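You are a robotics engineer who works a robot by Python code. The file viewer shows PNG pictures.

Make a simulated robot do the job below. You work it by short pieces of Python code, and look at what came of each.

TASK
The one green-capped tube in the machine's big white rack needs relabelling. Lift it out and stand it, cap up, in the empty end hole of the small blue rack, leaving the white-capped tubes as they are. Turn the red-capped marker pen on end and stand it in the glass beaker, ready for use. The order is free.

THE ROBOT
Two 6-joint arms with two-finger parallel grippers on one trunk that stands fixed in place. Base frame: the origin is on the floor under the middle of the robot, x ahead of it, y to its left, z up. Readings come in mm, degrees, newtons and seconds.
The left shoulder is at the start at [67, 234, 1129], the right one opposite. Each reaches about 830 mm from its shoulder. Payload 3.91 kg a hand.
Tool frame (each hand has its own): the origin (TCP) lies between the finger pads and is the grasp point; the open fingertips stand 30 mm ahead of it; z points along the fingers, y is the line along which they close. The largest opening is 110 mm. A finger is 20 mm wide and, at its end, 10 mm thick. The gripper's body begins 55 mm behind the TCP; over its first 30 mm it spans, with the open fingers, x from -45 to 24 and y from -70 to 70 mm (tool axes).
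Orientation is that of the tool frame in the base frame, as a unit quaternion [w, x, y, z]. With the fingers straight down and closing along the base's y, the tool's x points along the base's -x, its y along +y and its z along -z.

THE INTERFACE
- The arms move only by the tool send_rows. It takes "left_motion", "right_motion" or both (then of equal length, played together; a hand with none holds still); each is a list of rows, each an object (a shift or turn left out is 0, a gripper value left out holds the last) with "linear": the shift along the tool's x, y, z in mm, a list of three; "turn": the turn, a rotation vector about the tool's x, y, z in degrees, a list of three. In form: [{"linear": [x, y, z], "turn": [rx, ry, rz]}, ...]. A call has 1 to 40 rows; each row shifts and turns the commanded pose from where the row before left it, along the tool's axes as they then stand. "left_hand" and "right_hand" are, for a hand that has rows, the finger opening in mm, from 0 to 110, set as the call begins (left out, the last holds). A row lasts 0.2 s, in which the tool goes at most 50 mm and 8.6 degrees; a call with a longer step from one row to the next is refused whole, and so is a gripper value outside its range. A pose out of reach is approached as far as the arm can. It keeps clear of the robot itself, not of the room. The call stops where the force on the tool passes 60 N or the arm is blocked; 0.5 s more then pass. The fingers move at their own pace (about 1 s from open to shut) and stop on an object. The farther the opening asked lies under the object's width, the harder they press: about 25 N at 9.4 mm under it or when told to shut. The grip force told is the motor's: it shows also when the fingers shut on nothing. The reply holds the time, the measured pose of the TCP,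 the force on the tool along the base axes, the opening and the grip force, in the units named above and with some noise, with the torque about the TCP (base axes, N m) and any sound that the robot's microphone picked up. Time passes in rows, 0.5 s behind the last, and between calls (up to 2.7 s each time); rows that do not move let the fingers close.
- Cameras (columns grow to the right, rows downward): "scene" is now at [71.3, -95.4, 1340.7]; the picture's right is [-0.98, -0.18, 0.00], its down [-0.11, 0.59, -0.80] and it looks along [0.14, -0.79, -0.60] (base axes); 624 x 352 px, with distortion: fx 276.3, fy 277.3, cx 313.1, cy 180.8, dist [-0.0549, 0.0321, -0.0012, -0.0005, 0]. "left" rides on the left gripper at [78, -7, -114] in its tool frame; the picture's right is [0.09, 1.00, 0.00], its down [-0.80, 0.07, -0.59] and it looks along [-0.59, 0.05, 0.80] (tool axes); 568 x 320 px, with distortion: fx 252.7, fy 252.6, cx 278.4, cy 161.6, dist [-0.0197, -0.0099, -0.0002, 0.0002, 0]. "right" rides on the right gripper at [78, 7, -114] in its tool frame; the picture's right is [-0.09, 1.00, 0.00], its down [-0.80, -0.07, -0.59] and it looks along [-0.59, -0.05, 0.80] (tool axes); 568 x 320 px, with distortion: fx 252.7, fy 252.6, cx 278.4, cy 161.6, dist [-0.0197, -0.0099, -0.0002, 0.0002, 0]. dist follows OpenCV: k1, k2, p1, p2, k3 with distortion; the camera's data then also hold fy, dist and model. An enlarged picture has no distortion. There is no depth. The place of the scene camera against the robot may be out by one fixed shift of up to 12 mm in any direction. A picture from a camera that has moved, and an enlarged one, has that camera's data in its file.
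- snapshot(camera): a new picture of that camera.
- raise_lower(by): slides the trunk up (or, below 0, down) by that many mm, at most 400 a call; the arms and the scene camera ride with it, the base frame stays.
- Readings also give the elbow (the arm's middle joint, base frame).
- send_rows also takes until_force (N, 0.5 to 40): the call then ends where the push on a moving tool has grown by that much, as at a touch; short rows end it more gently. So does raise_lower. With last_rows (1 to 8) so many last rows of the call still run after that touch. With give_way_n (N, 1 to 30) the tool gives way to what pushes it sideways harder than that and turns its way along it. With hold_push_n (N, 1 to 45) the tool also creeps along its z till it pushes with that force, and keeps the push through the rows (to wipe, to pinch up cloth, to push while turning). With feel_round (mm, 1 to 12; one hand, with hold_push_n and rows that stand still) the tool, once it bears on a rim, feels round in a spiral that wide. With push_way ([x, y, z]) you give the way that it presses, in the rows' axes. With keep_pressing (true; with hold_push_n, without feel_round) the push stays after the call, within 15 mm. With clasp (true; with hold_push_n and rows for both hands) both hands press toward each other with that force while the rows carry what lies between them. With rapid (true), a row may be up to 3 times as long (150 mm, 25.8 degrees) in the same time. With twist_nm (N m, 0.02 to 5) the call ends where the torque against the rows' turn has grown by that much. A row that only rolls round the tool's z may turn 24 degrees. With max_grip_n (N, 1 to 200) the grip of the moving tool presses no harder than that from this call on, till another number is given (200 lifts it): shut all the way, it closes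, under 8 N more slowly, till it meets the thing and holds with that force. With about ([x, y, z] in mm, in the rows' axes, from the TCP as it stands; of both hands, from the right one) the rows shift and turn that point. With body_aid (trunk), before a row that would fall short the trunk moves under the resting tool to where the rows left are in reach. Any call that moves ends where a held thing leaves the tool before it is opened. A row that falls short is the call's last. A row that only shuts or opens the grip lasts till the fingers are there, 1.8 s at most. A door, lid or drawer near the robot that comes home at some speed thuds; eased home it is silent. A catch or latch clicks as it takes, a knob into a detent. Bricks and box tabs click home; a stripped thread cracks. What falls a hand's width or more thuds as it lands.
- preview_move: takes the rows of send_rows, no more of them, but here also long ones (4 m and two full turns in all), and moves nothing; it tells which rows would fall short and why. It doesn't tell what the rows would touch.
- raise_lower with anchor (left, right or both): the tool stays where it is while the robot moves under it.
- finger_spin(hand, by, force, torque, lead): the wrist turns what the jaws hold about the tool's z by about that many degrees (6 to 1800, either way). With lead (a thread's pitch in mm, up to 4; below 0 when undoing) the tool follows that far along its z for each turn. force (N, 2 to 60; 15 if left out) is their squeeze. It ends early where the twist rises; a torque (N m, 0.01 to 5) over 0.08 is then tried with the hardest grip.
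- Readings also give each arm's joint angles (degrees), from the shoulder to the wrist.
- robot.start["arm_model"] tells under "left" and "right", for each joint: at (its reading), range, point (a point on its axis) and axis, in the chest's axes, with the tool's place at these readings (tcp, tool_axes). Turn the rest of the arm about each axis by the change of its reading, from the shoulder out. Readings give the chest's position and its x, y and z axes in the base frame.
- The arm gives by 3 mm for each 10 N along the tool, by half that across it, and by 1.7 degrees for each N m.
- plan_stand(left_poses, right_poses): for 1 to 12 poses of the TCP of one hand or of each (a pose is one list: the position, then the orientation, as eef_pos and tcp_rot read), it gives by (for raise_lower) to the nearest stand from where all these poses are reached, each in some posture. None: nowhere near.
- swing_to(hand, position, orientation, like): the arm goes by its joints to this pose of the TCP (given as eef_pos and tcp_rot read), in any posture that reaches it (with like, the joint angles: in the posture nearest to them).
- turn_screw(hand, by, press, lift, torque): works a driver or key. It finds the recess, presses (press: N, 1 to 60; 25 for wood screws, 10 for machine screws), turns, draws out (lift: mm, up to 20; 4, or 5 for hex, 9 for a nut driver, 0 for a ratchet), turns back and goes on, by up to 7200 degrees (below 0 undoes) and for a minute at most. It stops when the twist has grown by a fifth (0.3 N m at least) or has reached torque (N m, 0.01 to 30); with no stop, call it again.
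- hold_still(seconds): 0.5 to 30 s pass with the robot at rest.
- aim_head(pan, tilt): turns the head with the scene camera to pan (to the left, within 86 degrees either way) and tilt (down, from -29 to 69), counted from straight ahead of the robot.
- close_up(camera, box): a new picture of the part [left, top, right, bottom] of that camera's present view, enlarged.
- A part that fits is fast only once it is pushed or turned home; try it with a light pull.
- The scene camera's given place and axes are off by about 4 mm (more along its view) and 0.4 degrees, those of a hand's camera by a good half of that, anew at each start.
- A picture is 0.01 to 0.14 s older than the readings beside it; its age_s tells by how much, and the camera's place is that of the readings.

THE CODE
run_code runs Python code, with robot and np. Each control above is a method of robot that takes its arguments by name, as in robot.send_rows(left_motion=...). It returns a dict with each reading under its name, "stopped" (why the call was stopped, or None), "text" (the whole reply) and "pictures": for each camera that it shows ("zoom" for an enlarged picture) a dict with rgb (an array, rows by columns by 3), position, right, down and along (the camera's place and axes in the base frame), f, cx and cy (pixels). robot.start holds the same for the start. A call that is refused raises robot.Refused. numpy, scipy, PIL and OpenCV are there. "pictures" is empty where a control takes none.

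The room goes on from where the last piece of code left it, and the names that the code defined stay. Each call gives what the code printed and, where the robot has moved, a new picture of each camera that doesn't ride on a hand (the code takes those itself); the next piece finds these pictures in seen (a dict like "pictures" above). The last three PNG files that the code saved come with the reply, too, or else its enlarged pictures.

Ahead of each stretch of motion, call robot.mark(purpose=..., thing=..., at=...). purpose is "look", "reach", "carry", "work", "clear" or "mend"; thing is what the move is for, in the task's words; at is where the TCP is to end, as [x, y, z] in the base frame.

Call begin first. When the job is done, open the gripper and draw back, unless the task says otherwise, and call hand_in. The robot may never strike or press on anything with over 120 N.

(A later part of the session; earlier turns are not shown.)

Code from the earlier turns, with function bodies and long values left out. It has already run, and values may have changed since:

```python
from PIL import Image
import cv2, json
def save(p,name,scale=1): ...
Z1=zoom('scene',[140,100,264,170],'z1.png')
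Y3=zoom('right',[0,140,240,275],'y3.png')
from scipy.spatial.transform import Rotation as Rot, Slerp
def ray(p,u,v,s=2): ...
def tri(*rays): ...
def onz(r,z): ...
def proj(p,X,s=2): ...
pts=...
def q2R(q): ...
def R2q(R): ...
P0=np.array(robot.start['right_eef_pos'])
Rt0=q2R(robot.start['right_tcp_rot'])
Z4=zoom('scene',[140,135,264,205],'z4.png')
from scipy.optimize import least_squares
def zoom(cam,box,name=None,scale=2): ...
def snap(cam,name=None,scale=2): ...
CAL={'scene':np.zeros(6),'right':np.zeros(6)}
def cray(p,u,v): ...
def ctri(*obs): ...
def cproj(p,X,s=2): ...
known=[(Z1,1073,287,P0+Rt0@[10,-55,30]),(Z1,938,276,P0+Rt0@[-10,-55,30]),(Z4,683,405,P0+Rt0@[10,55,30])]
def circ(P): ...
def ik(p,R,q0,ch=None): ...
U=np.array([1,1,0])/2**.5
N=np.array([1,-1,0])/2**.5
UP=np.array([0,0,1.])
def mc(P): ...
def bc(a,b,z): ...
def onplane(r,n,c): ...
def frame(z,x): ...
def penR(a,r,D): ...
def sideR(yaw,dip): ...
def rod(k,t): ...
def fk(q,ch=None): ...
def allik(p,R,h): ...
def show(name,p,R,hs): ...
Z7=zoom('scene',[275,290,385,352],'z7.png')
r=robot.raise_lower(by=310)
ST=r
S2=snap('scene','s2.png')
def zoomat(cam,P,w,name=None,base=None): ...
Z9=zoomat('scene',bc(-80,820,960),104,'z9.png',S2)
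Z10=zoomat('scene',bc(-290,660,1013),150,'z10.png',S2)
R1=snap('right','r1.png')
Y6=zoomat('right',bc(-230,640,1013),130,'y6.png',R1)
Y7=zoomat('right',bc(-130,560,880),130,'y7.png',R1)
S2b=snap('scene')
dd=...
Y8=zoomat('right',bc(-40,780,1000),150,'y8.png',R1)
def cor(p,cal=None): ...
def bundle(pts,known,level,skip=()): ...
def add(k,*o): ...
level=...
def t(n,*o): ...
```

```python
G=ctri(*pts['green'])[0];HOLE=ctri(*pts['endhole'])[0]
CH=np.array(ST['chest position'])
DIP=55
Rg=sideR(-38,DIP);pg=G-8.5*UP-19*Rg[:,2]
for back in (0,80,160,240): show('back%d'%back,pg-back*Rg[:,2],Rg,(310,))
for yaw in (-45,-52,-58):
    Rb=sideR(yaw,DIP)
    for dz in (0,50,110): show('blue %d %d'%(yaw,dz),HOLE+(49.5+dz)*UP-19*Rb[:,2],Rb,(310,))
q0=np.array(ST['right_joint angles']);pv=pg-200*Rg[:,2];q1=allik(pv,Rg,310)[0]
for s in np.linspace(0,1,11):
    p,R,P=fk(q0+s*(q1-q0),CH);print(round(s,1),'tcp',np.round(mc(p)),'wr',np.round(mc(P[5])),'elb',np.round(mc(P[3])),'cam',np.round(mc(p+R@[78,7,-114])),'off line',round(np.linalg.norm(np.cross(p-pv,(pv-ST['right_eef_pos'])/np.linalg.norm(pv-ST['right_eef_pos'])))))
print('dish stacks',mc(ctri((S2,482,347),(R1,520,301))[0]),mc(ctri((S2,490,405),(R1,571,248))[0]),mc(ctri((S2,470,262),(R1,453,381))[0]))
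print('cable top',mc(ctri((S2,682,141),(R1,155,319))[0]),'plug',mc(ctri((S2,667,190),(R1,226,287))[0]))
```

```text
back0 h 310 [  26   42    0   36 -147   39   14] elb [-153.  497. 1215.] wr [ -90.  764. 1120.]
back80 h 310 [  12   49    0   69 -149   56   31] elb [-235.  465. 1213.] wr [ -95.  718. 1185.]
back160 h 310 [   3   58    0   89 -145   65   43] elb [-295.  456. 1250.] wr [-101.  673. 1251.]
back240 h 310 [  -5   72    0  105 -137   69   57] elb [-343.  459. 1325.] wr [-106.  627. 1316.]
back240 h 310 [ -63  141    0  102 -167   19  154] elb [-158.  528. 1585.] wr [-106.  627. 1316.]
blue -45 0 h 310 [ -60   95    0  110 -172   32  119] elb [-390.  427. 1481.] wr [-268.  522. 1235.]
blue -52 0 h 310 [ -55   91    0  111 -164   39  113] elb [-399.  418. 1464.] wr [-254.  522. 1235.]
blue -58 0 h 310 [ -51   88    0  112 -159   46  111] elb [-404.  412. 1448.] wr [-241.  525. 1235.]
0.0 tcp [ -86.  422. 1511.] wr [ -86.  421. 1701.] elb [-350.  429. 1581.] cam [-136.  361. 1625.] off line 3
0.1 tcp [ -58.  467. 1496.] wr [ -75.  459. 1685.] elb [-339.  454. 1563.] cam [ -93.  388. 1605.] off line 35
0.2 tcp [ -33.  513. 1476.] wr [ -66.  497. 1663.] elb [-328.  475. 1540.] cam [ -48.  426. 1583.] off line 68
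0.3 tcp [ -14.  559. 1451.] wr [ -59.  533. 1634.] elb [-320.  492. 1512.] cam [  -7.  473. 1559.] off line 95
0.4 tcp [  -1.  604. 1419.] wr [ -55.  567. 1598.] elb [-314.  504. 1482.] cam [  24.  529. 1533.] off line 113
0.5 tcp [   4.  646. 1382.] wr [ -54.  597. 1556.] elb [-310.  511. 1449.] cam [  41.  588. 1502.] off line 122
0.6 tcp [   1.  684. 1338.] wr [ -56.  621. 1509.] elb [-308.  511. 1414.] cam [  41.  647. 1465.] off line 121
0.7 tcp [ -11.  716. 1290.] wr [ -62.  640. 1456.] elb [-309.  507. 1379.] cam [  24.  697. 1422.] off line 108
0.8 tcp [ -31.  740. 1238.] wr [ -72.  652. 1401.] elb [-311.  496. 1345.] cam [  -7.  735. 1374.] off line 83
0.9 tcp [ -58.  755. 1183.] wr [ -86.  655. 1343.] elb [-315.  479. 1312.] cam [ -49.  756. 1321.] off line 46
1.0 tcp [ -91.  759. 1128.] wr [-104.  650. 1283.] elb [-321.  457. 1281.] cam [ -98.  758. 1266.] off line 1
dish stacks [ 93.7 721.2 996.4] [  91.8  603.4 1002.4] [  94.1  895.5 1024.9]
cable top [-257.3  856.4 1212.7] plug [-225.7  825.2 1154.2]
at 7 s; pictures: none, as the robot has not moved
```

```python
for dip in (50,58):
  for yaw in (-105,-120,-135):
    Rb=sideR(yaw,dip)
    for dz in (0,50,110): show('blue dip %d yaw %d dz %d'%(dip,yaw,dz),HOLE+(49.5+dz)*UP-19*Rb[:,2],Rb,(310,))
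for dip in (35,45):
  for yaw in (-50,-60):
    Rb=sideR(yaw,dip)
    for dz in (0,45): show('blue dip %d yaw %d dz %d'%(dip,yaw,dz),HOLE+(49.5+dz)*UP-19*Rb[:,2],Rb,(310,))
```

```text
blue dip 50 yaw -105 dz 0 h 310 [ -20   65    0  107 -154   97  117] elb [-375.  401. 1292.] wr [-152.  574. 1223.]
blue dip 50 yaw -105 dz 50 h 310 [ -24   78    0  112 -142   95  125] elb [-385.  427. 1365.] wr [-152.  574. 1273.]
blue dip 50 yaw -120 dz 0 h 310 [ -13   62    0  101 -152  106  124] elb [-352.  415. 1270.] wr [-139.  607. 1223.]
blue dip 50 yaw -120 dz 50 h 310 [ -15   72    0  106 -141  107  129] elb [-367.  434. 1327.] wr [-139.  607. 1273.]
blue dip 50 yaw -120 dz 110 h 310 [ -51  125    0  109 -103   64  154] elb [-255.  502. 1579.] wr [-139.  607. 1333.]
blue dip 50 yaw -120 dz 110 h 310 [ -20   89    0  110 -124  101  138] elb [-369.  457. 1428.] wr [-139.  607. 1333.]
blue dip 50 yaw -135 dz 0 h 310 [  -7   60    0   93 -149  113  131] elb [-330.  430. 1258.] wr [-134.  641. 1223.]
blue dip 50 yaw -135 dz 50 h 310 [  -8   69    0   99 -139  116  136] elb [-346.  445. 1304.] wr [-134.  641. 1273.]
blue dip 50 yaw -135 dz 110 h 310 [-58 133   0 100 -84  59 155] elb [-207.  517. 1586.] wr [-134.  641. 1333.]
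blue dip 50 yaw -135 dz 110 h 310 [ -10   81    0  103 -125  115  141] elb [-358.  461. 1376.] wr [-134.  641. 1333.]
blue dip 58 yaw -105 dz 0 h 310 [ -23   72    0  106 -141   88  120] elb [-386.  413. 1334.] wr [-172.  586. 1241.]
blue dip 58 yaw -105 dz 50 h 310 [ -63  125    0  109 -117   44  154] elb [-248.  513. 1561.] wr [-172.  586. 1291.]
blue dip 58 yaw -105 dz 50 h 310 [ -31   89    0  110 -128   81  129] elb [-383.  441. 1429.] wr [-172.  586. 1291.]
blue dip 58 yaw -120 dz 0 h 310 [ -17   69    0  101 -139   97  127] elb [-369.  421. 1309.] wr [-161.  613. 1241.]
blue dip 58 yaw -120 dz 50 h 310 [-67 133   0 103 -98  41 156] elb [-206.  526. 1565.] wr [-161.  613. 1291.]
blue dip 58 yaw -120 dz 50 h 310 [ -21   81    0  105 -127   94  133] elb [-378.  441. 1381.] wr [-161.  613. 1291.]
blue dip 58 yaw -135 dz 0 h 310 [ -11   66    0   95 -136  104  135] elb [-352.  432. 1293.] wr [-158.  641. 1241.]
blue dip 58 yaw -135 dz 50 h 310 [ -14   76    0   99 -125  104  140] elb [-365.  447. 1351.] wr [-158.  641. 1291.]
blue dip 58 yaw -135 dz 110 h 310 [-47 121   0 101 -89  65 150] elb [-276.  495. 1572.] wr [-158.  641. 1351.]
blue dip 58 yaw -135 dz 110 h 310 [ -21   93    0  103 -109   96  146] elb [-363.  463. 1453.] wr [-158.  641. 1351.]
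blue dip 35 yaw -50 dz 0 h 310 [-49  69   0 113 164  50 112] elb [-436.  338. 1367.] wr [-254.  471. 1183.]
blue dip 35 yaw -50 dz 45 h 310 [-61  89   0 119 164  56 134] elb [-409.  404. 1465.] wr [-254.  471. 1228.]
blue dip 35 yaw -60 dz 0 h 310 [-43  66   0 115 171  62 108] elb [-428.  336. 1336.] wr [-224.  476. 1183.]
blue dip 35 yaw -60 dz 45 h 310 [-51  82   0 121 175  65 123] elb [-419.  388. 1425.] wr [-224.  476. 1228.]
blue dip 45 yaw -50 dz 0 h 310 [-52  81   0 113 180  46 113] elb [-424.  380. 1419.] wr [-256.  494. 1211.]
blue dip 45 yaw -60 dz 0 h 310 [ -46   76    0  115 -173   57  110] elb [-423.  374. 1389.] wr [-230.  499. 1211.]
at 7 s; pictures: none, as the robot has not moved
```

```python
from scipy.interpolate import CubicSpline, PchipInterpolator
from scipy.spatial.transform import RotationSpline
def pose(): return np.array(ST['right_eef_pos'],float),q2R(ST['right_tcp_rot'])
def brief(r):
    print('t',r.get('time'),'stopped',r['stopped'],'pos',r['right_eef_pos'],'mc',mc(r['right_eef_pos']),'F',r['right_ft_force'],'w',r['right_grip_width'],'gf',r['right_gripper_force'],'q',r['right_joint angles'],'chest',r['chest position'][2])
    for l in r['text'].split('\n'):
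        if not l.startswith(('left_','right_','time','trunk travel','chest','head')): print('  >',l)
def path(wps,speed=150,wspeed=35,start=None,n=None):
    p0,R0_=start or pose();P=np.array([p0]+[w[0] for w in wps]);Rs=Rot.from_matrix(np.array([R0_]+[w[1] for w in wps]))
    dt=np.maximum(np.linalg.norm(np.diff(P,axis=0),axis=1)/speed,np.degrees((Rs[:-1].inv()*Rs[1:]).magnitude())/wspeed)+1e-4
    T=np.r_[0,np.cumsum(dt)];fp=PchipInterpolator(T,np.array([mc(p) for p in P]));fr=Slerp(T,Rs)
    n=n or max(2,int(np.ceil(T[-1]/0.2))+2)
    while True:
        w=np.minimum(1,np.minimum(np.arange(n)+.6,n-np.arange(n)-.4)/2.2);s=np.r_[0,np.cumsum(w)]/w.sum()*T[-1];s[-1]=T[-1]
        out=[(bc(*fp(x)),fr(min(x,T[-1])).as_matrix()) for x in s];rows=torows(out)
        if max(np.linalg.norm(r['linear']) for r in rows)<49 and max(np.linalg.norm(r['turn']) for r in rows)<8.5: return out
        n+=1
def torows(ps):
    return [dict(linear=(a[1].T@(b[0]-a[0])).tolist(),turn=np.degrees(Rot.from_matrix(a[1].T@b[1]).as_rotvec()).tolist()) for a,b in zip(ps[:-1],ps[1:])]
def go(ps,**kw):
    global ST
    ST=robot.send_rows(right_motion=torows(ps),**kw);brief(ST)
    p,R=pose();print('  err',p-ps[-1][0],np.round(np.degrees(Rot.from_matrix(R@ps[-1][1].T).as_rotvec()),2).tolist())
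DIP=54
Rg=sideR(-38,DIP);pg=G-8.5*UP-19*Rg[:,2]
pv=pg-215*Rg[:,2];q1=allik(pv,Rg,310)[0];print(q1)
robot.mark(purpose='reach',thing='green-capped tube',at=pg.tolist())
ST=robot.swing_to(hand='right',position=pv.tolist(),orientation=[float(x) for x in R2q(Rg)],like=q1.tolist());brief(ST)
R2=snap('right','r2.png')
if ST['stopped'] is None and np.linalg.norm(pose()[0]-pv)<10 and ST['right_joint angles'][1]<100:
    Y9=zoomat('right',G,130,None,R2)
    print(robot.preview_move(right_motion=torows(path([(pg,Rg)])))['text'])
    go(path([(pg-55*Rg[:,2],Rg)],speed=130),right_hand=36)
    R3=snap('right','r3.png');Y10=zoomat('right',G-15*UP,150,'y10.png',R3)
```

```text
[  -3.8   66.9    0.   101.8 -141.5   67.7   53.3]
t 12.1 stopped None pos [461.7, -591.5, 1138.5] mc [ -91.8  744.7 1138.5] F [0.0, -1.2, -0.3] w 110.1 gf 0.1 q [-4.5, 67.7, 0.0, 102.6, -141.0, 67.4, 54.1] chest 1433.5
every row is in reach
t 14.3 stopped None pos [538.9, -654.0, 1007.3] mc [ -81.4  843.5 1007.3] F [-0.2, -0.4, -0.5] w 36.1 gf 0.1 q [14.4, 46.6, 0.0, 61.3, -150.2, 50.9, 27.4] chest 1431.8
  > right joints allow a turn about the tool's z of: [140.0, -200.0]
  err [ 1.8 -3.4 -1.3] [-0.06, 0.26, -0.12]
at 14 s; pictures: scene, r2.png, r3.png, y10.png
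```

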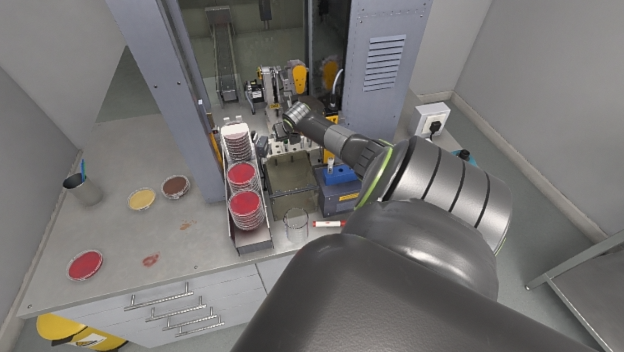

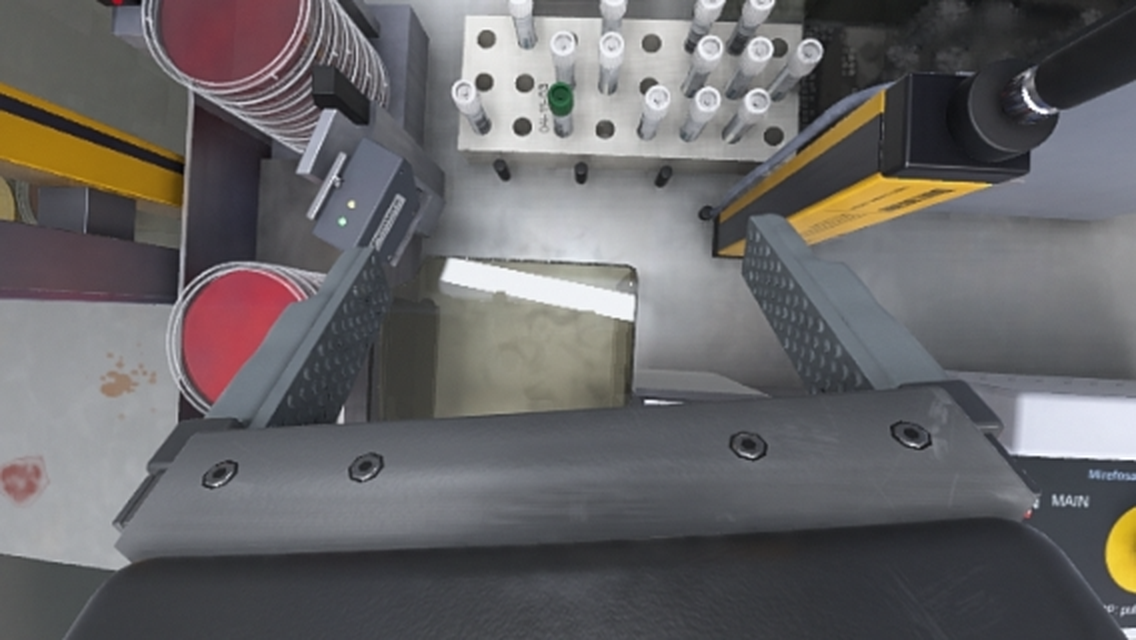

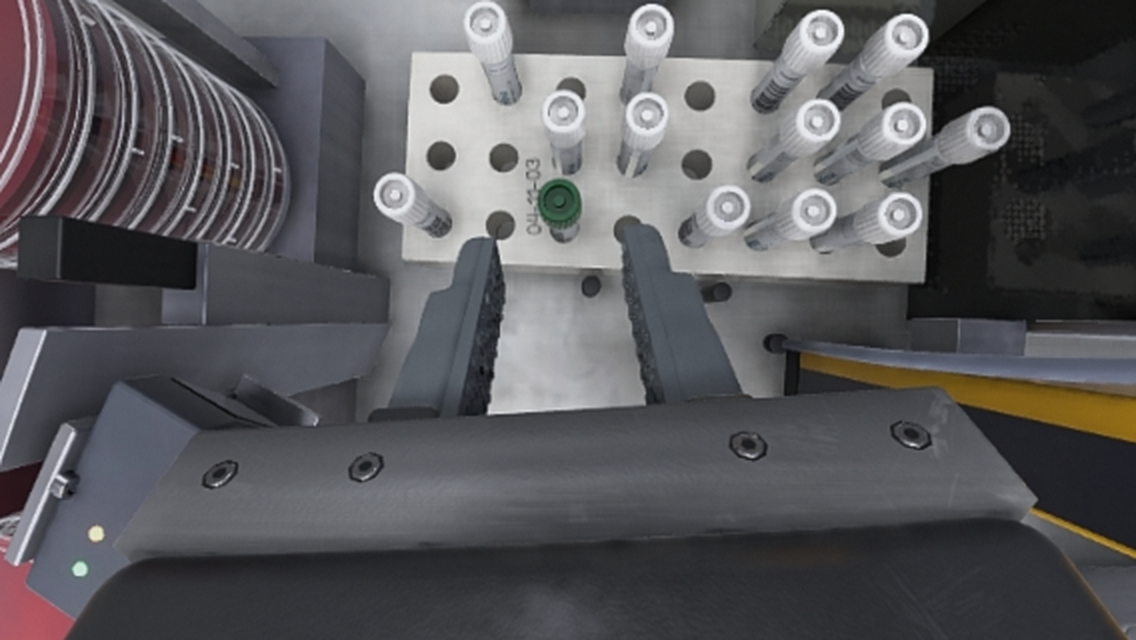

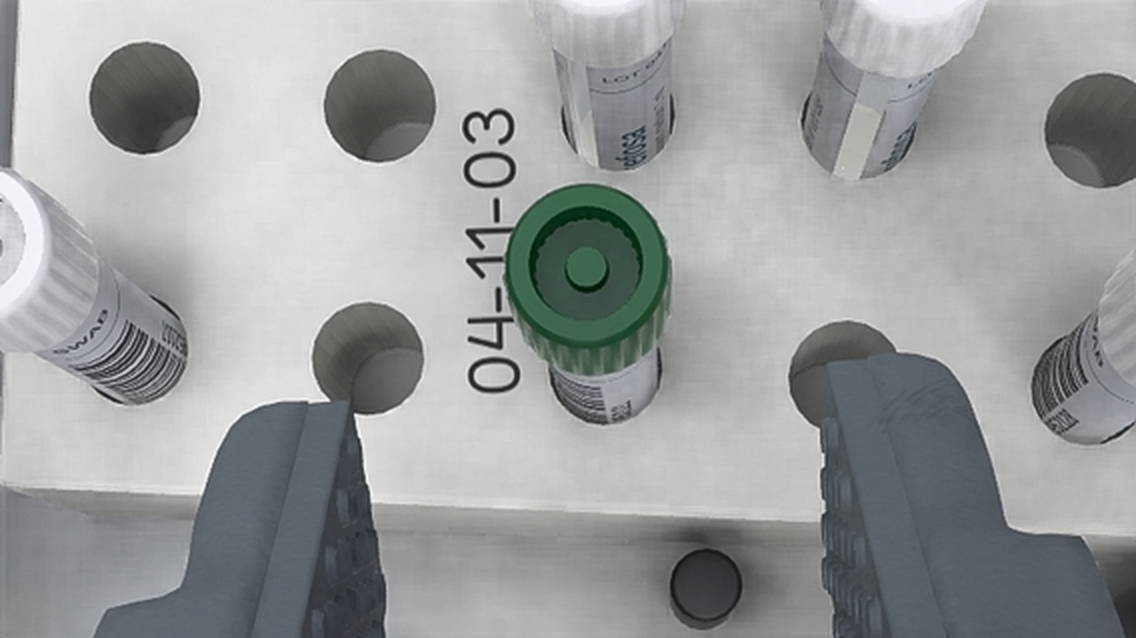

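```python
print('pv',pv,'target',pg-55*Rg[:,2])
print(cproj(Y10,G),cproj(R2,G))
add('green',(Y10,587,265),(R2,561,96));add('w1',(R3,563,111),(R2,562,43));add('w2',(R3,647,114),(R2,612,44));add('w3',(R3,651,26));add('w4',(R3,485,23));add('w5',(R3,729,207),(R2,658,98));add('w8',(R3,905,35));add('w9',(R3,904,124),(R2,759,49))
add('holeA',(Z4,329,328),(Z9,502,382),(Y10,368,358),(Y8,497,352),(R2,522,127));add('holeB',(Z4,305,277),(Z9,484,314),(Y10,380,105),(R2,524,83))
level.append(['holeA','holeB'])
bundle(pts,known,level,skip=('pen_end','pen_whiteend','pen_ring','spout'))
for k in ('green','w1','w2','w4','w5','holeA','holeB','endhole','cap3','box_bot'):
    a,b=ctri(*pts[k]);print(k,a,mc(a),b)
G=ctri(*pts['green'])[0];p,R=pose();print('G in tool',R.T@(G-p))
print('cap dia',np.linalg.norm(onz(cray(Y10,504,280),G[2]-4)-onz(cray(Y10,672,275),G[2]-4)),'hole dia',np.linalg.norm(onz(cray(Y10,313,358),899)-onz(cray(Y10,424,358),899)),'tube',np.linalg.norm(onz(cray(Y10,551,372),912)-onz(cray(Y10,659,365),912)))
for uv in [(350,401),(827,362)]: print('tip',R.T@(onplane(cray(Y10,*uv),R[:,2],(p+30*R[:,2])@R[:,2])-p))
for nm,o in dict(rd=((Z7,385,448),(Z9,373,197),(R2,404,159)),plate=((Z9,393,340),(R3,320,420))).items():
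    a=t(nm,*o);print('  in grasp tool frame',Rg.T@(a-pg))
```

```text
pv [ 463.  -592.7 1138. ] target [ 537.1 -650.6 1008.6]
[[563.1 294.3]] [[555.6  97.3]]
cal [-1.17, 0.07, 1.81, 0.22, -0.14, -0.13, -1.63, -2.42, 2.52, 0.07, 0.13, -0.04, 4.72, 4.02, 1.16] cost 20.028525827643257
green [ 571.7 -679.   956.9] [-75.8 884.4 956.9] [0.3, 0.3, 0.9, 1.4]
w1 [ 595.4 -702.1  956.8] [-75.5 917.5 956.8] [0.1, 0.3, 0.7, 0.7]
w2 [ 573.9 -724.1  956.2] [-106.2  917.9  956.2] [0.1, 0.3, 0.4, 0.8]
w4 [ 640.2 -703.7  956.5] [-44.9 950.3 956.5] [0.2, 0.1, 0.3, 0.3]
w5 [ 528.9 -722.3  956.8] [-136.8  884.7  956.8] [0.7, 0.1, 0.2, 0.6, 0.9]
holeA [ 594.  -657.3  900.2] [-44.8 884.8 900.2] [0.5, 0.4, 0.4, 0.6, 1.0]
holeB [ 617.1 -680.3  900.1] [-44.7 917.4 900.1] [0.3, 0.6, 0.4, 0.6]
endhole [ 264.5 -645.3 1013.2] [-269.2  643.3 1013.2] [0.2, 0.2, 0.1]
cap3 [ 288.2 -619.8 1070.9] [-234.5  642.1 1070.9] [0.2, 0.2, 0.1, 0.3]
box_bot [ 319.2 -511.   860. ] [-135.6  587.1  860. ] [0.2, 0.4, 0.3]
G in tool [ 3.9 -0.8 65. ]
cap dia 16.9070685315246 hole dia 14.501283599550167 tube 13.223725331763982
tip [  9.5 -20.4  30. ]
tip [ 9.5 18.7 30. ]
rd [ -10.3  814.1 1043.2] [0.6, 0.8, 0.4]
  in grasp tool frame [  6.6 -72.6 -93.1]
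plate [ -9.3 808.5 996.9] [0.0, 0.0]
  in grasp tool frame [-25.  -74.3 -58.8]
at 14 s; pictures: none, as the robot has not moved
```

```python
p,R=pose();pg=p+R@[-0.6,0,53]
robot.mark(purpose='reach',thing='green-capped tube',at=pg.tolist())
go(path([(pg,R)],speed=70))
if ST['stopped'] is None and np.linalg.norm(ST['right_ft_force'])<4 and np.linalg.norm(pose()[0]-pg)<3:
    Y11=zoomat('right',G-10*UP,150,'y11.png')
    ST=robot.send_rows(right_motion=[{}],right_hand=0,max_grip_n=20);brief(ST)
    Y12=zoomat('right',G-10*UP,150,'y12.png')
R4=snap('right','r4.png')
```

```text
t 15.9 stopped None pos [563.5, -671.8, 964.5] mc [-76.6 873.5 964.5] F [0.0, -0.3, 0.6] w 36.1 gf 0.1 q [24.5, 42.6, 0.0, 38.6, -148.3, 39.4, 15.7] chest 1431.8
  > right joints allow a turn about the tool's z of: [150.0, -180.0]
  err [0.7 1.2 0.5] [-0.0, -0.0, 0.0]
t 17.3 stopped None pos [563.2, -671.7, 964.3] mc [-76.7 873.2 964.3] F [0.0, 0.0, 1.1] w 16.1 gf 18.9 q [24.5, 42.7, 0.0, 38.5, -147.7, 39.4, 15.4] chest 1431.8
  > right joints allow a turn about the tool's z of: [150.0, -180.0]
at 17 s; pictures: scene, y11.png, y12.png, r4.png
```

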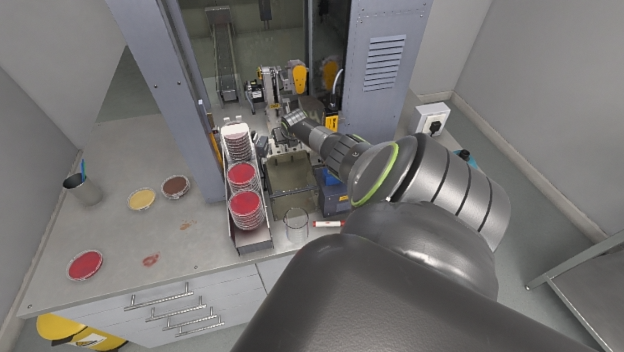

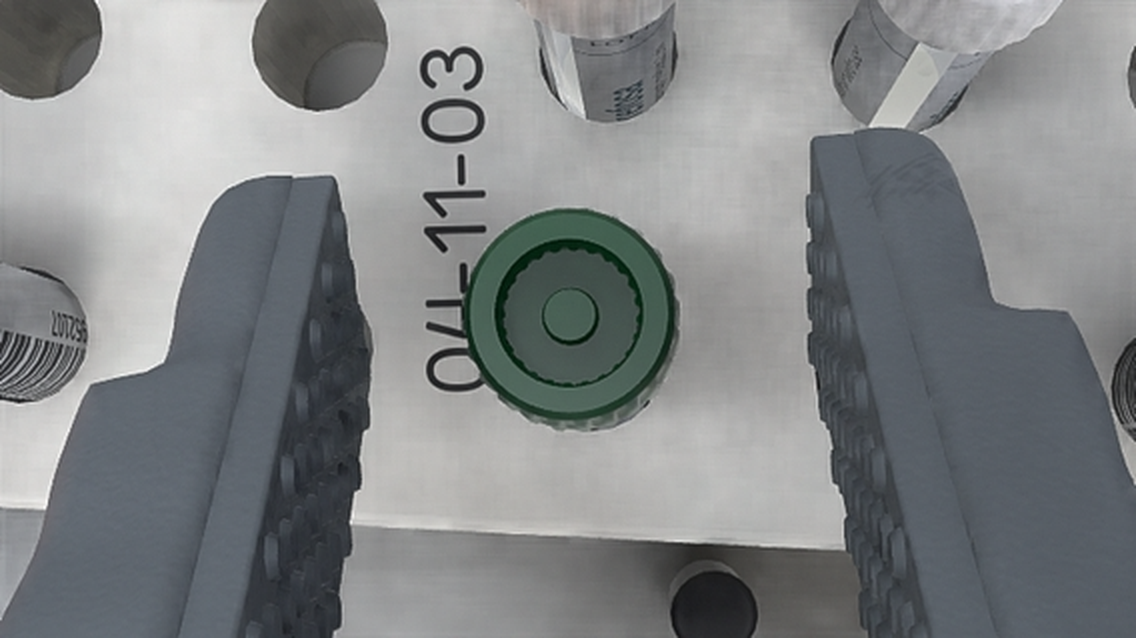

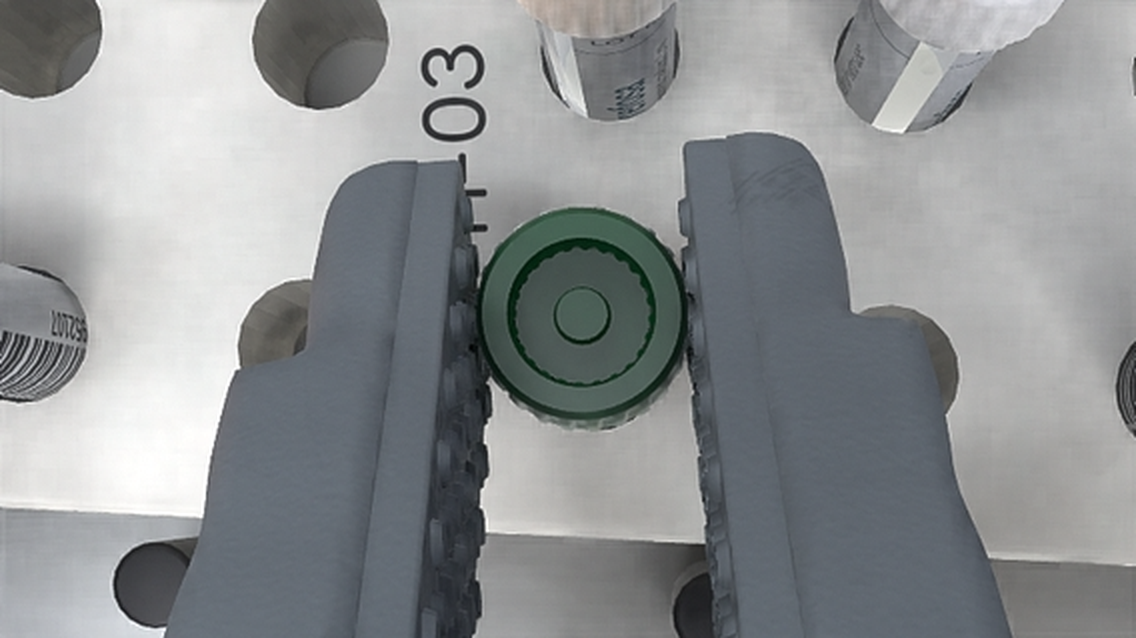

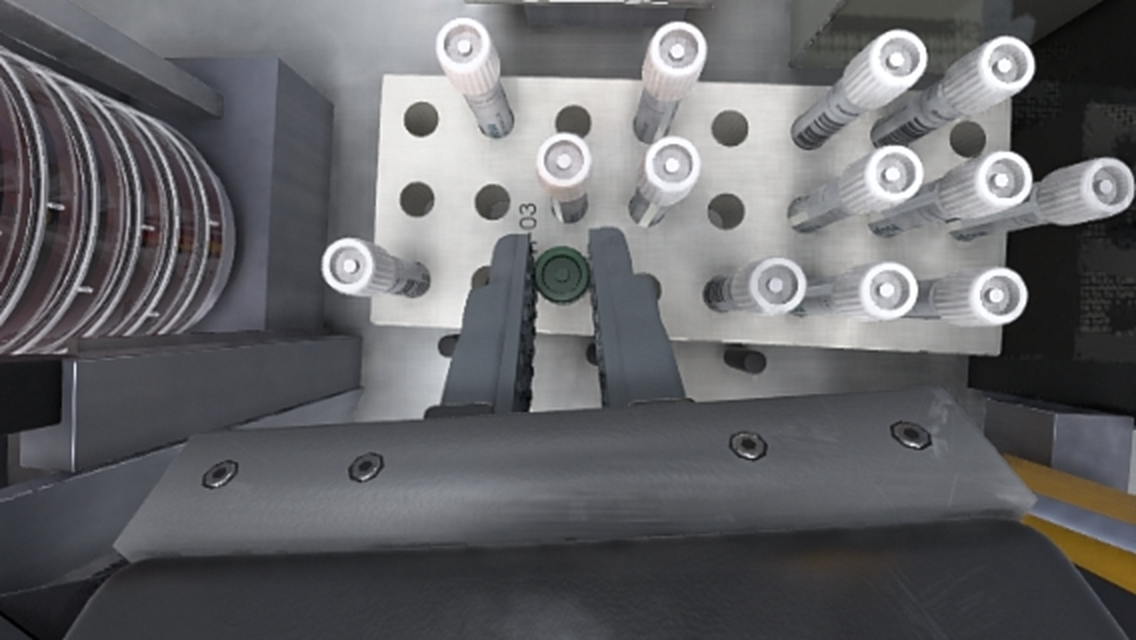

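```python
PG,RG_=pose()
hA=onz(cray(Y12,305,346),900);hC=onz(cray(Y12,891,372),900);print(mc(hA),mc(hC),np.linalg.norm(hA-hC))
H0=(hA+hC)/2;Ht=RG_.T@(H0-PG);print('hole in tool',Ht,'cap top in tool',RG_.T@(onz(cray(Y12,583,313),957)-PG))
UPt=RG_.T@UP
def tubepose(a,b,zh,yaw):
    R=Rot.from_euler('z',yaw+38,degrees=True).as_matrix()@RG_
    return bc(a,b,zh)-R@Ht,R
def chk(ps):
    q=np.array(ST['right_joint angles']);ch=np.array(ST['chest position']);o=[]
    for p,R in ps:
        q2,e,m=ik(p,R,q,ch);o.append((e,m,np.abs(q2-q).max()));q=q2
    o=np.array(o);print('ik err',o[:,0].max().round(1),'margin',o[:,1].min().round(1),'max dq',o[:,2].max().round(1),'end',q)
    tx=robot.preview_move(right_motion=torows(ps))['text'];print(tx);return tx.startswith('every row')
a0,b0,_=mc(H0)
lift=[(PG+z*UP,RG_) for z in (0,3,9,17,27,39,53,70)]
rest=path([(PG+110*UP,RG_),tubepose(a0-6,b0-30,1058,-42),tubepose(-110,775,1068,-65),tubepose(-170,715,1068,-97),tubepose(-245,681,1062,-120)],speed=140,wspeed=35,start=lift[-1])
ps=lift+rest[1:];print(len(ps))
if chk(ps):
    robot.mark(purpose='carry',thing='green-capped tube',at=tubepose(*mc(HOLE),-120)[0].tolist())
    go(ps)
    R5=snap('right','r5.png');Y13=zoomat('right',HOLE+15*N,150,'y13.png',R5)
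    Z11=zoomat('scene',bc(-240,660,1060),110,'z11.png')
```

```text
[-45.2 884.4 900. ] [-107.   884.6  900. ] 61.8505213562604
hole in tool [-28.5   0.8  58.7] cap top in tool [ 4.8  1.7 12.5]
25
ik err 0.0 margin 6.4 max dq 10.6 end [  -5.9   68.4    0.    97.8 -141.9  107.6  122.1]
every row is in reach
t 22.5 stopped None pos [312.0, -645.1, 1127.0] mc [-235.5  676.8 1127. ] F [0.2, 1.1, -1.0] w 16.1 gf 18.8 q [-6.4, 68.6, 0.0, 98.4, -141.7, 107.6, 122.8] chest 1432.6
  > right joints allow a turn about the tool's z of: [50.0, -290.0]
  err [-2.6  0.3  0.7] [-0.25, -0.06, -0.01]
at 22 s; pictures: scene, r5.png, y13.png, z11.png
```

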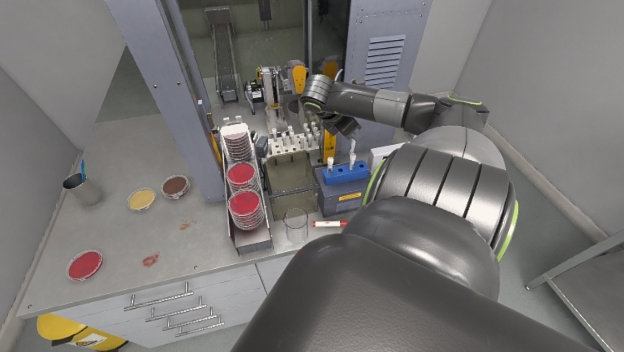

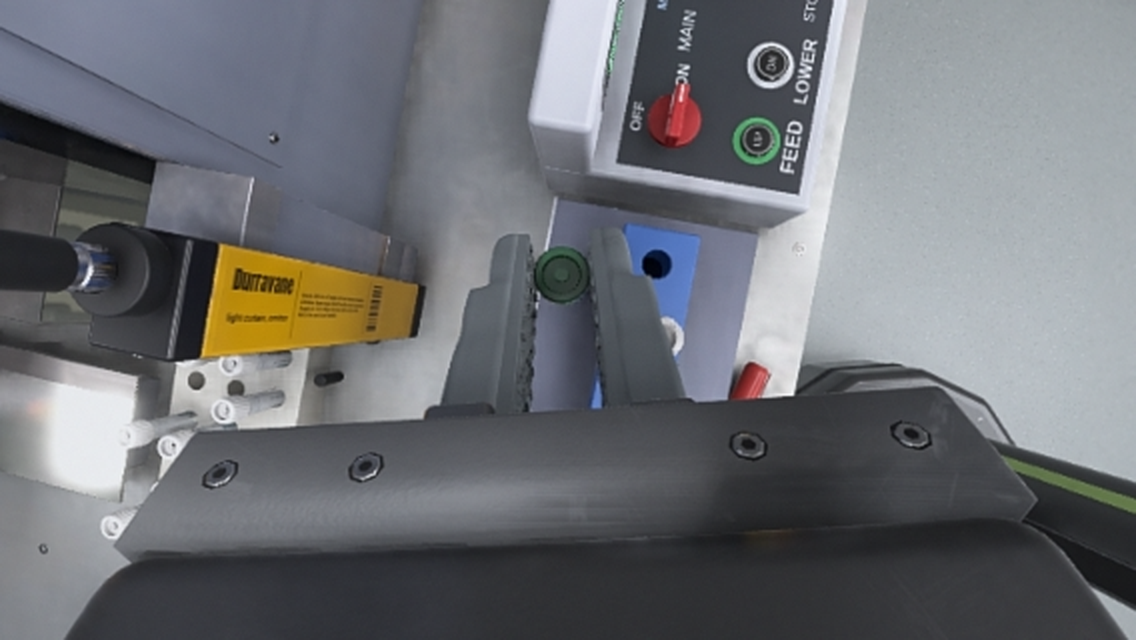

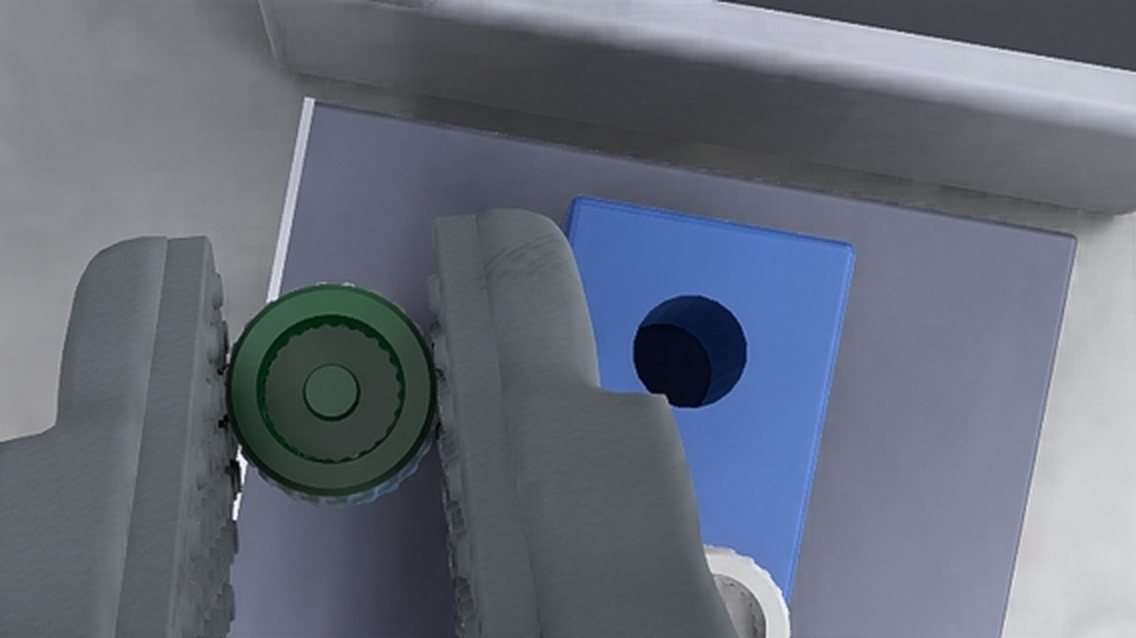

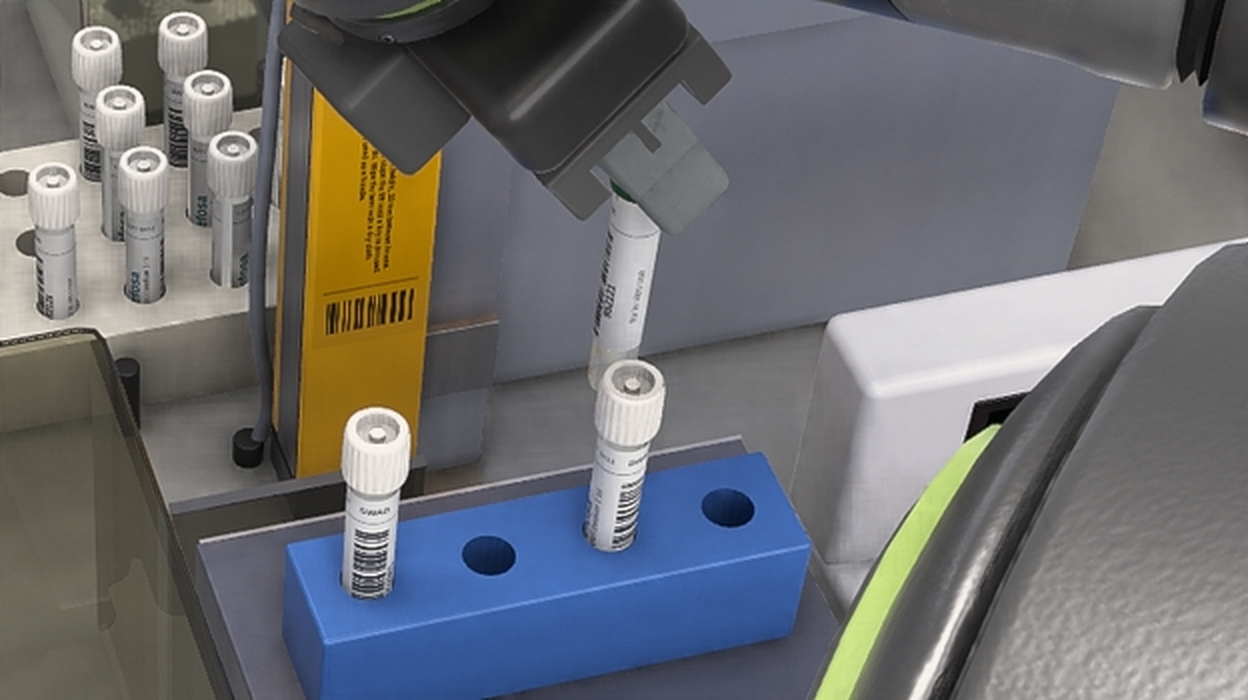

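```python
ZH=1013.3
Hh=onz(cray(Y13,690,351),ZH);print('hole',mc(Hh),'scene',mc(onz(cray(Z11,728,508),ZH)),'dia',np.linalg.norm(onz(cray(Y13,633,351),ZH)-onz(cray(Y13,747,351),ZH)))
C1=onz(cray(Y13,855,244),ZH);C2=onz(cray(Y13,574,195),ZH);print('corners',mc(C1),mc(C2))
p,R=pose();CT=R.T@(onplane(cray(Y13,332,389),R[:,2],(p+12.5*R[:,2])@R[:,2])-p);print('cap top',CT)
print('axis in scene',cproj(Z11,[p+R@(CT-s*UPt) for s in (20,50,80,93)]))
BT=CT-93*UPt+[0,-0.2,0]
Rb=Rot.from_euler('z',-82,degrees=True).as_matrix()@RG_
pb=Hh+5*UP-Rb@BT
ps=path([(pb+[0,0,5]+10*N+0*U,Rb),(pb,Rb)],speed=55)
print([mc(a+b@BT) for a,b in ps])
if chk(ps):
    robot.mark(purpose='carry',thing='green-capped tube',at=(pb-40*UP).tolist())
    go(ps)
    R6=snap('right');Y14=zoomat('right',Hh,130,'y14.png',R6)
    Z12=zoomat('scene',Hh+25*UP,90,'z12.png')
    p,R=pose();print('foot',mc(p+R@BT),cproj(Z12,[p+R@(CT-s*UPt) for s in (20,50,80,93)]),cproj(Z12,Hh))
```

```text
hole [-267.7  641.1 1013.3] scene [-268.9  643.  1013.3] dia 14.602379284329352
corners [-284.9  622.9 1013.3] [-284.9  659.5 1013.3]
cap top [ 4.5  0.1 12.5]
axis in scene [[638.9 192.5]
 [625.9 279. ]
 [613.7 360.8]
 [608.7 394.8]]
[array([-246.4,  680.1, 1026.6]), array([-249. ,  678.2, 1026.5]), array([-255.4,  673. , 1026.3]), array([-262.3,  665.5, 1025.6]), array([-266.6,  657.6, 1024.5]), array([-267.7,  649.6, 1022.9]), array([-267.7,  643.5, 1019.7]), array([-267.7,  641.1, 1018.3])]
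ik err 0.0 margin 7.0 max dq 2.7 end [ -16.7   73.7    0.   105.3 -136.2  102.3  130.9]
every row is in reach
t 24.1 stopped None pos [271.5, -633.5, 1119.9] mc [-256.   639.9 1119.9] F [0.7, -0.7, 0.3] w 16.1 gf 18.9 q [-16.9, 74.1, 0.0, 105.5, -136.1, 102.2, 131.2] chest 1432.6
  > right joints allow a turn about the tool's z of: [40.0, -300.0]
  err [ 2.  -0.5  1.1] [-0.21, 0.09, -0.06]
foot [-267.   643.  1019.5] [[656.1 165.7]
 [636.1 269.4]
 [617.2 367.3]
 [609.4 408. ]] [[611.1 431.9]]
at 24 s; pictures: scene, y14.png, z12.png
```

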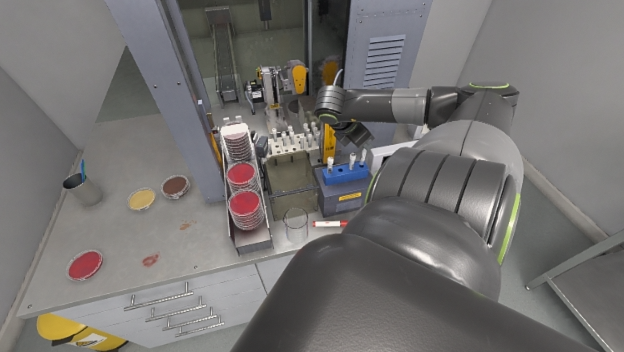

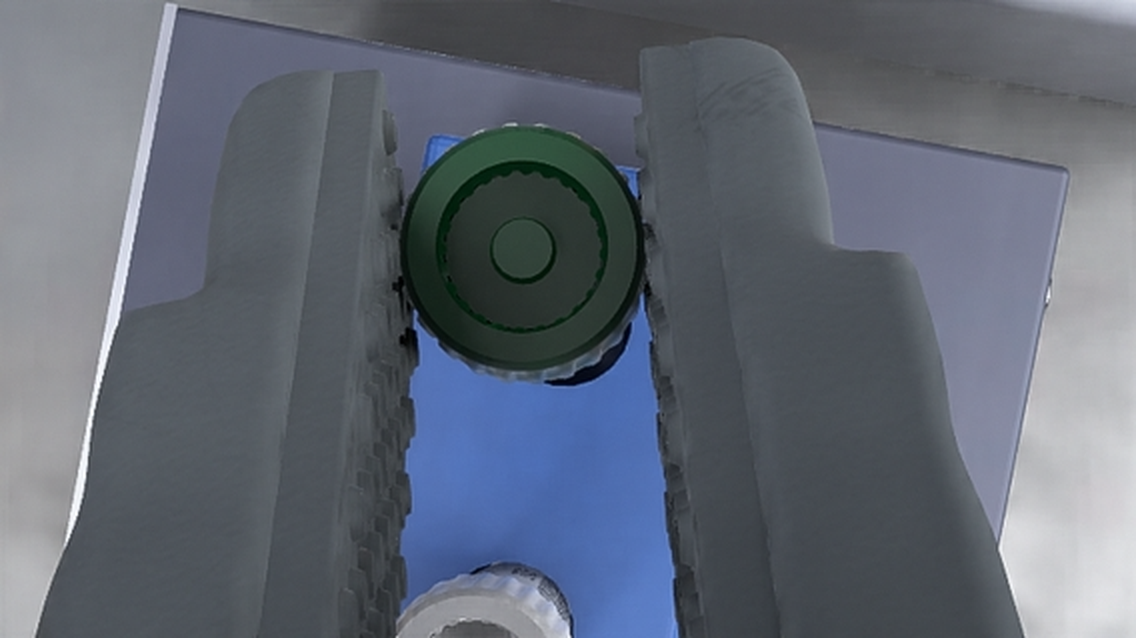

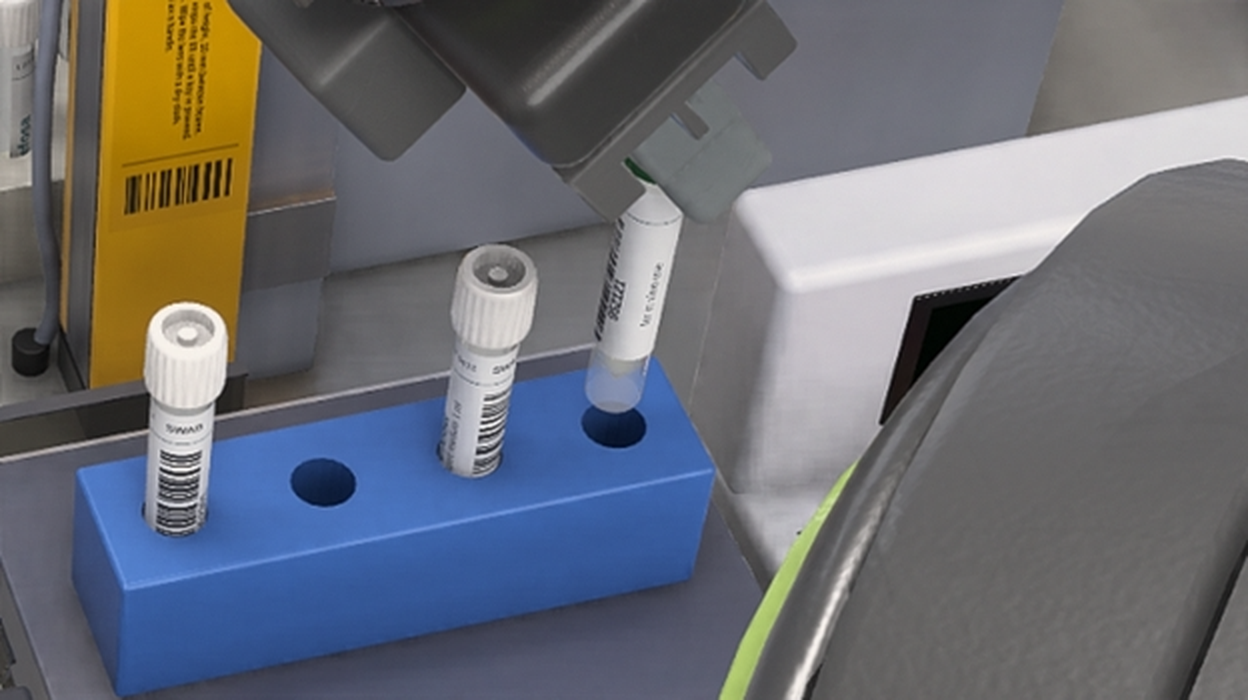

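```python
arc=np.array([onz(cray(Y14,*uv),ZH) for uv in [(545,382),(568,386),(600,376),(620,355),(630,332)]])
s=least_squares(lambda c:np.linalg.norm(arc[:,:2]-c,axis=1)-7.3,Hh[:2]);H1=np.r_[s.x,ZH];print('hole',mc(H1),s.fun)
C2b=onz(cray(Y14,429,134),ZH);print('corner',mc(C2b),'-> hole',mc(C2b+Hh-C2))
p,R=pose();ct=onplane(cray(Y14,522,248),R[:,2],(p+12.5*R[:,2])@R[:,2]);print('cap top',mc(ct),'axis',np.round(mc(R@UPt),3).tolist(),'foot',mc(ct-95*R@UPt))
print('axis y comp in tool',UPt[1])
Hs=onz(cray(Z12,613,426),ZH);print('scene hole',mc(Hs))
for uv in [(613,385),(652,215)]:
    print('scene tube',mc(onplane(cray(Z12,*uv),N,mc(Hs)[1]+mc(ct)[1]-mc(H1)[1])))
for i in range(4): print(snap('right')['position'])
```

```text
hole [-268.1  642.1 1013.3] [-0.1  0.1  0.1 -0.1 -0. ]
corner [-285.3  660.5 1013.3] -> hole [-268.1  642.1 1013.3]
cap top [-266.9  642.3 1112.6] axis [0.004, -0.001, 1.0] foot [-267.3  642.4 1017.6]
axis y comp in tool -0.0017835969070989777
scene hole [-268.7  642.8 1013.3]
scene tube [-266.8  642.9 1026.9]
scene tube [-268.1  642.9 1078. ]
[ 267.4 -625.9 1256.8]
[ 267.4 -625.9 1256.8]
[ 267.4 -625.9 1256.8]
[ 267.4 -625.9 1256.8]
at 24 s; pictures: none, as the robot has not moved
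```

```python
p,R=pose();c=-1.1*U-0.4*N
ps=[(p,R),(p+c-2*UP,R)]+[(p+c-z*UP,R) for z in (5,8,12,17,22,27,32,36,38.5,40,41,42)]
robot.mark(purpose='carry',thing='green-capped tube',at=ps[-1][0].tolist())
go(ps,until_force=4)
Y15=zoomat('right',Hh,170,'y15.png')
Z13=zoomat('scene',Hh+25*UP,90,'z13.png')
```

```text
t 25.6 stopped stopped in row 5 (right hand): the force on the tool changed by as much as was asked; the commanded pose now lies on the row's line, as far along as the tool got pos [270.7, -631.9, 1111.1] mc [-255.4  638.2 1111.1] F [1.0, 0.6, -0.6] w 16.1 gf 19.1 q [-16.4, 72.1, 0.0, 104.8, -138.2, 102.5, 130.2] chest 1432.6
  > right joints allow a turn about the tool's z of: [40.0, -300.0]
  > stopped in row 5 (right hand): the force on the tool changed by as much as was asked; the commanded pose now lies on the row's line, as far along as the tool got
  err [ 0.3  2.1 33.2] [0.0, 0.0, 0.0]
at 26 s; pictures: scene, y15.png, z13.png
```

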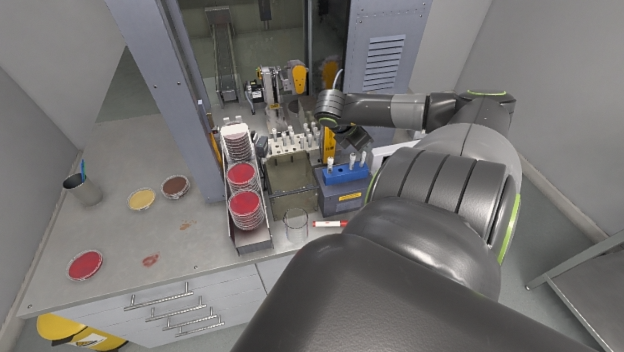

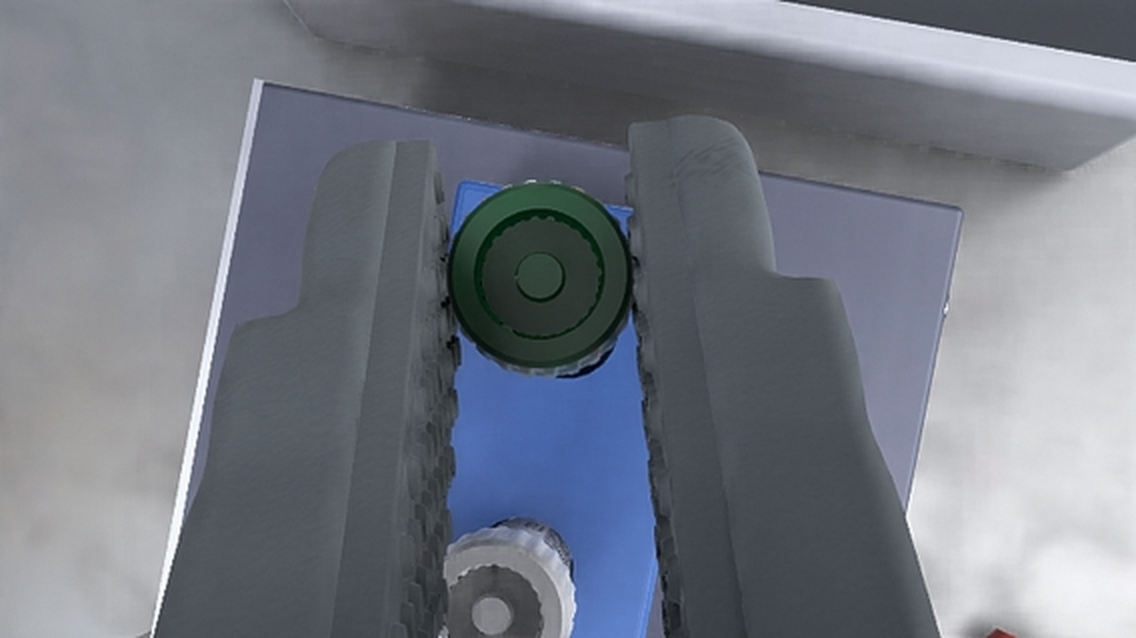

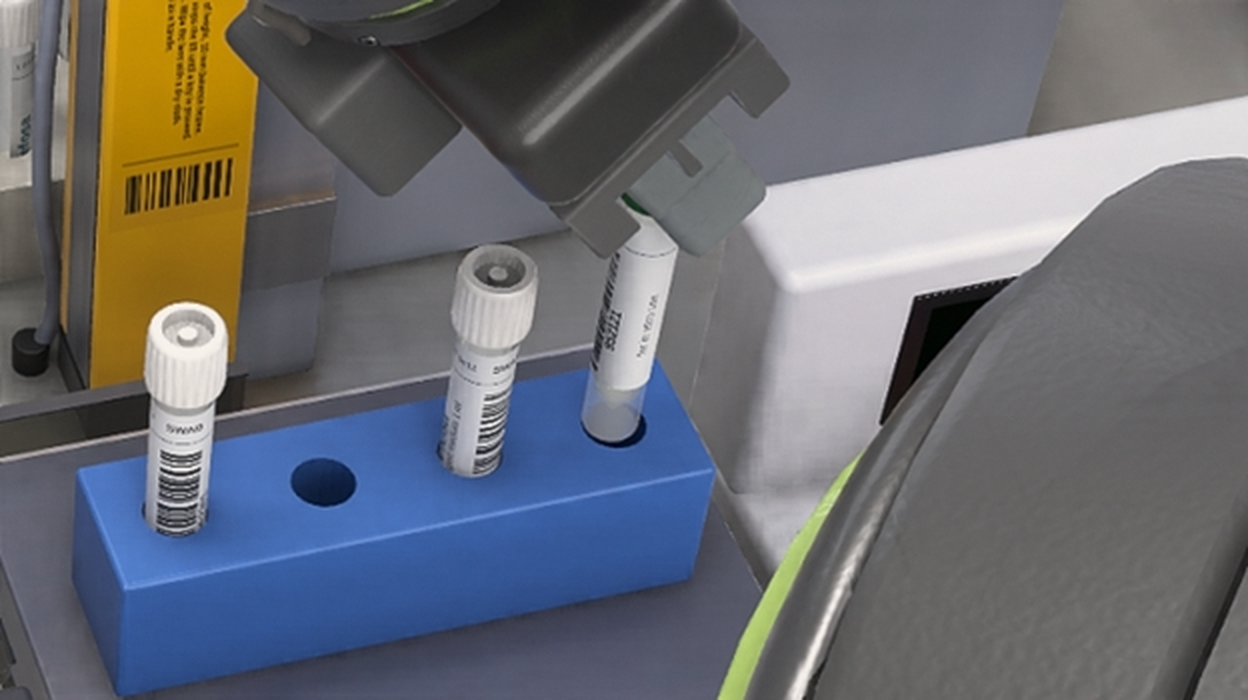

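```python
im=Image.fromarray(Z13['rgb']).crop((270,175,350,235)).resize((960,720),Image.BICUBIC);im.save('c1.png')
C2c=onz(cray(Y15,459,180),ZH);print('corner',mc(C2c),'-> hole',mc(C2c+Hh-C2))
p,R=pose();ct=onplane(cray(Y15,540,275),R[:,2],(p+12.5*R[:,2])@R[:,2]);print('cap top',mc(ct),'axis',np.round(mc(R@UPt),3).tolist(),'foot',mc(ct-90*R@UPt))
for Y,uv in ((Y12,(583,313)),(Y13,(332,389)),(Y14,(522,248)),(Y15,(540,275))):
    print(np.round([(uv[0]/2-Y['cx'])/Y['f']*145,(uv[1]/2-Y['cy'])/Y['f']*145],2).tolist())
print(ST['right_torque'])
```

```text
corner [-284.7  660.3 1013.3] -> hole [-267.5  641.9 1013.3]
cap top [-266.6  641.3 1104.1] axis [0.004, -0.001, 1.0] foot [-266.9  641.5 1014.1]
[1.49, -14.05]
[1.46, -14.05]
[1.37, -13.95]
[1.4, -13.96]
[-0.02, 0.01, -0.02]
at 26 s; pictures: c1.png
```

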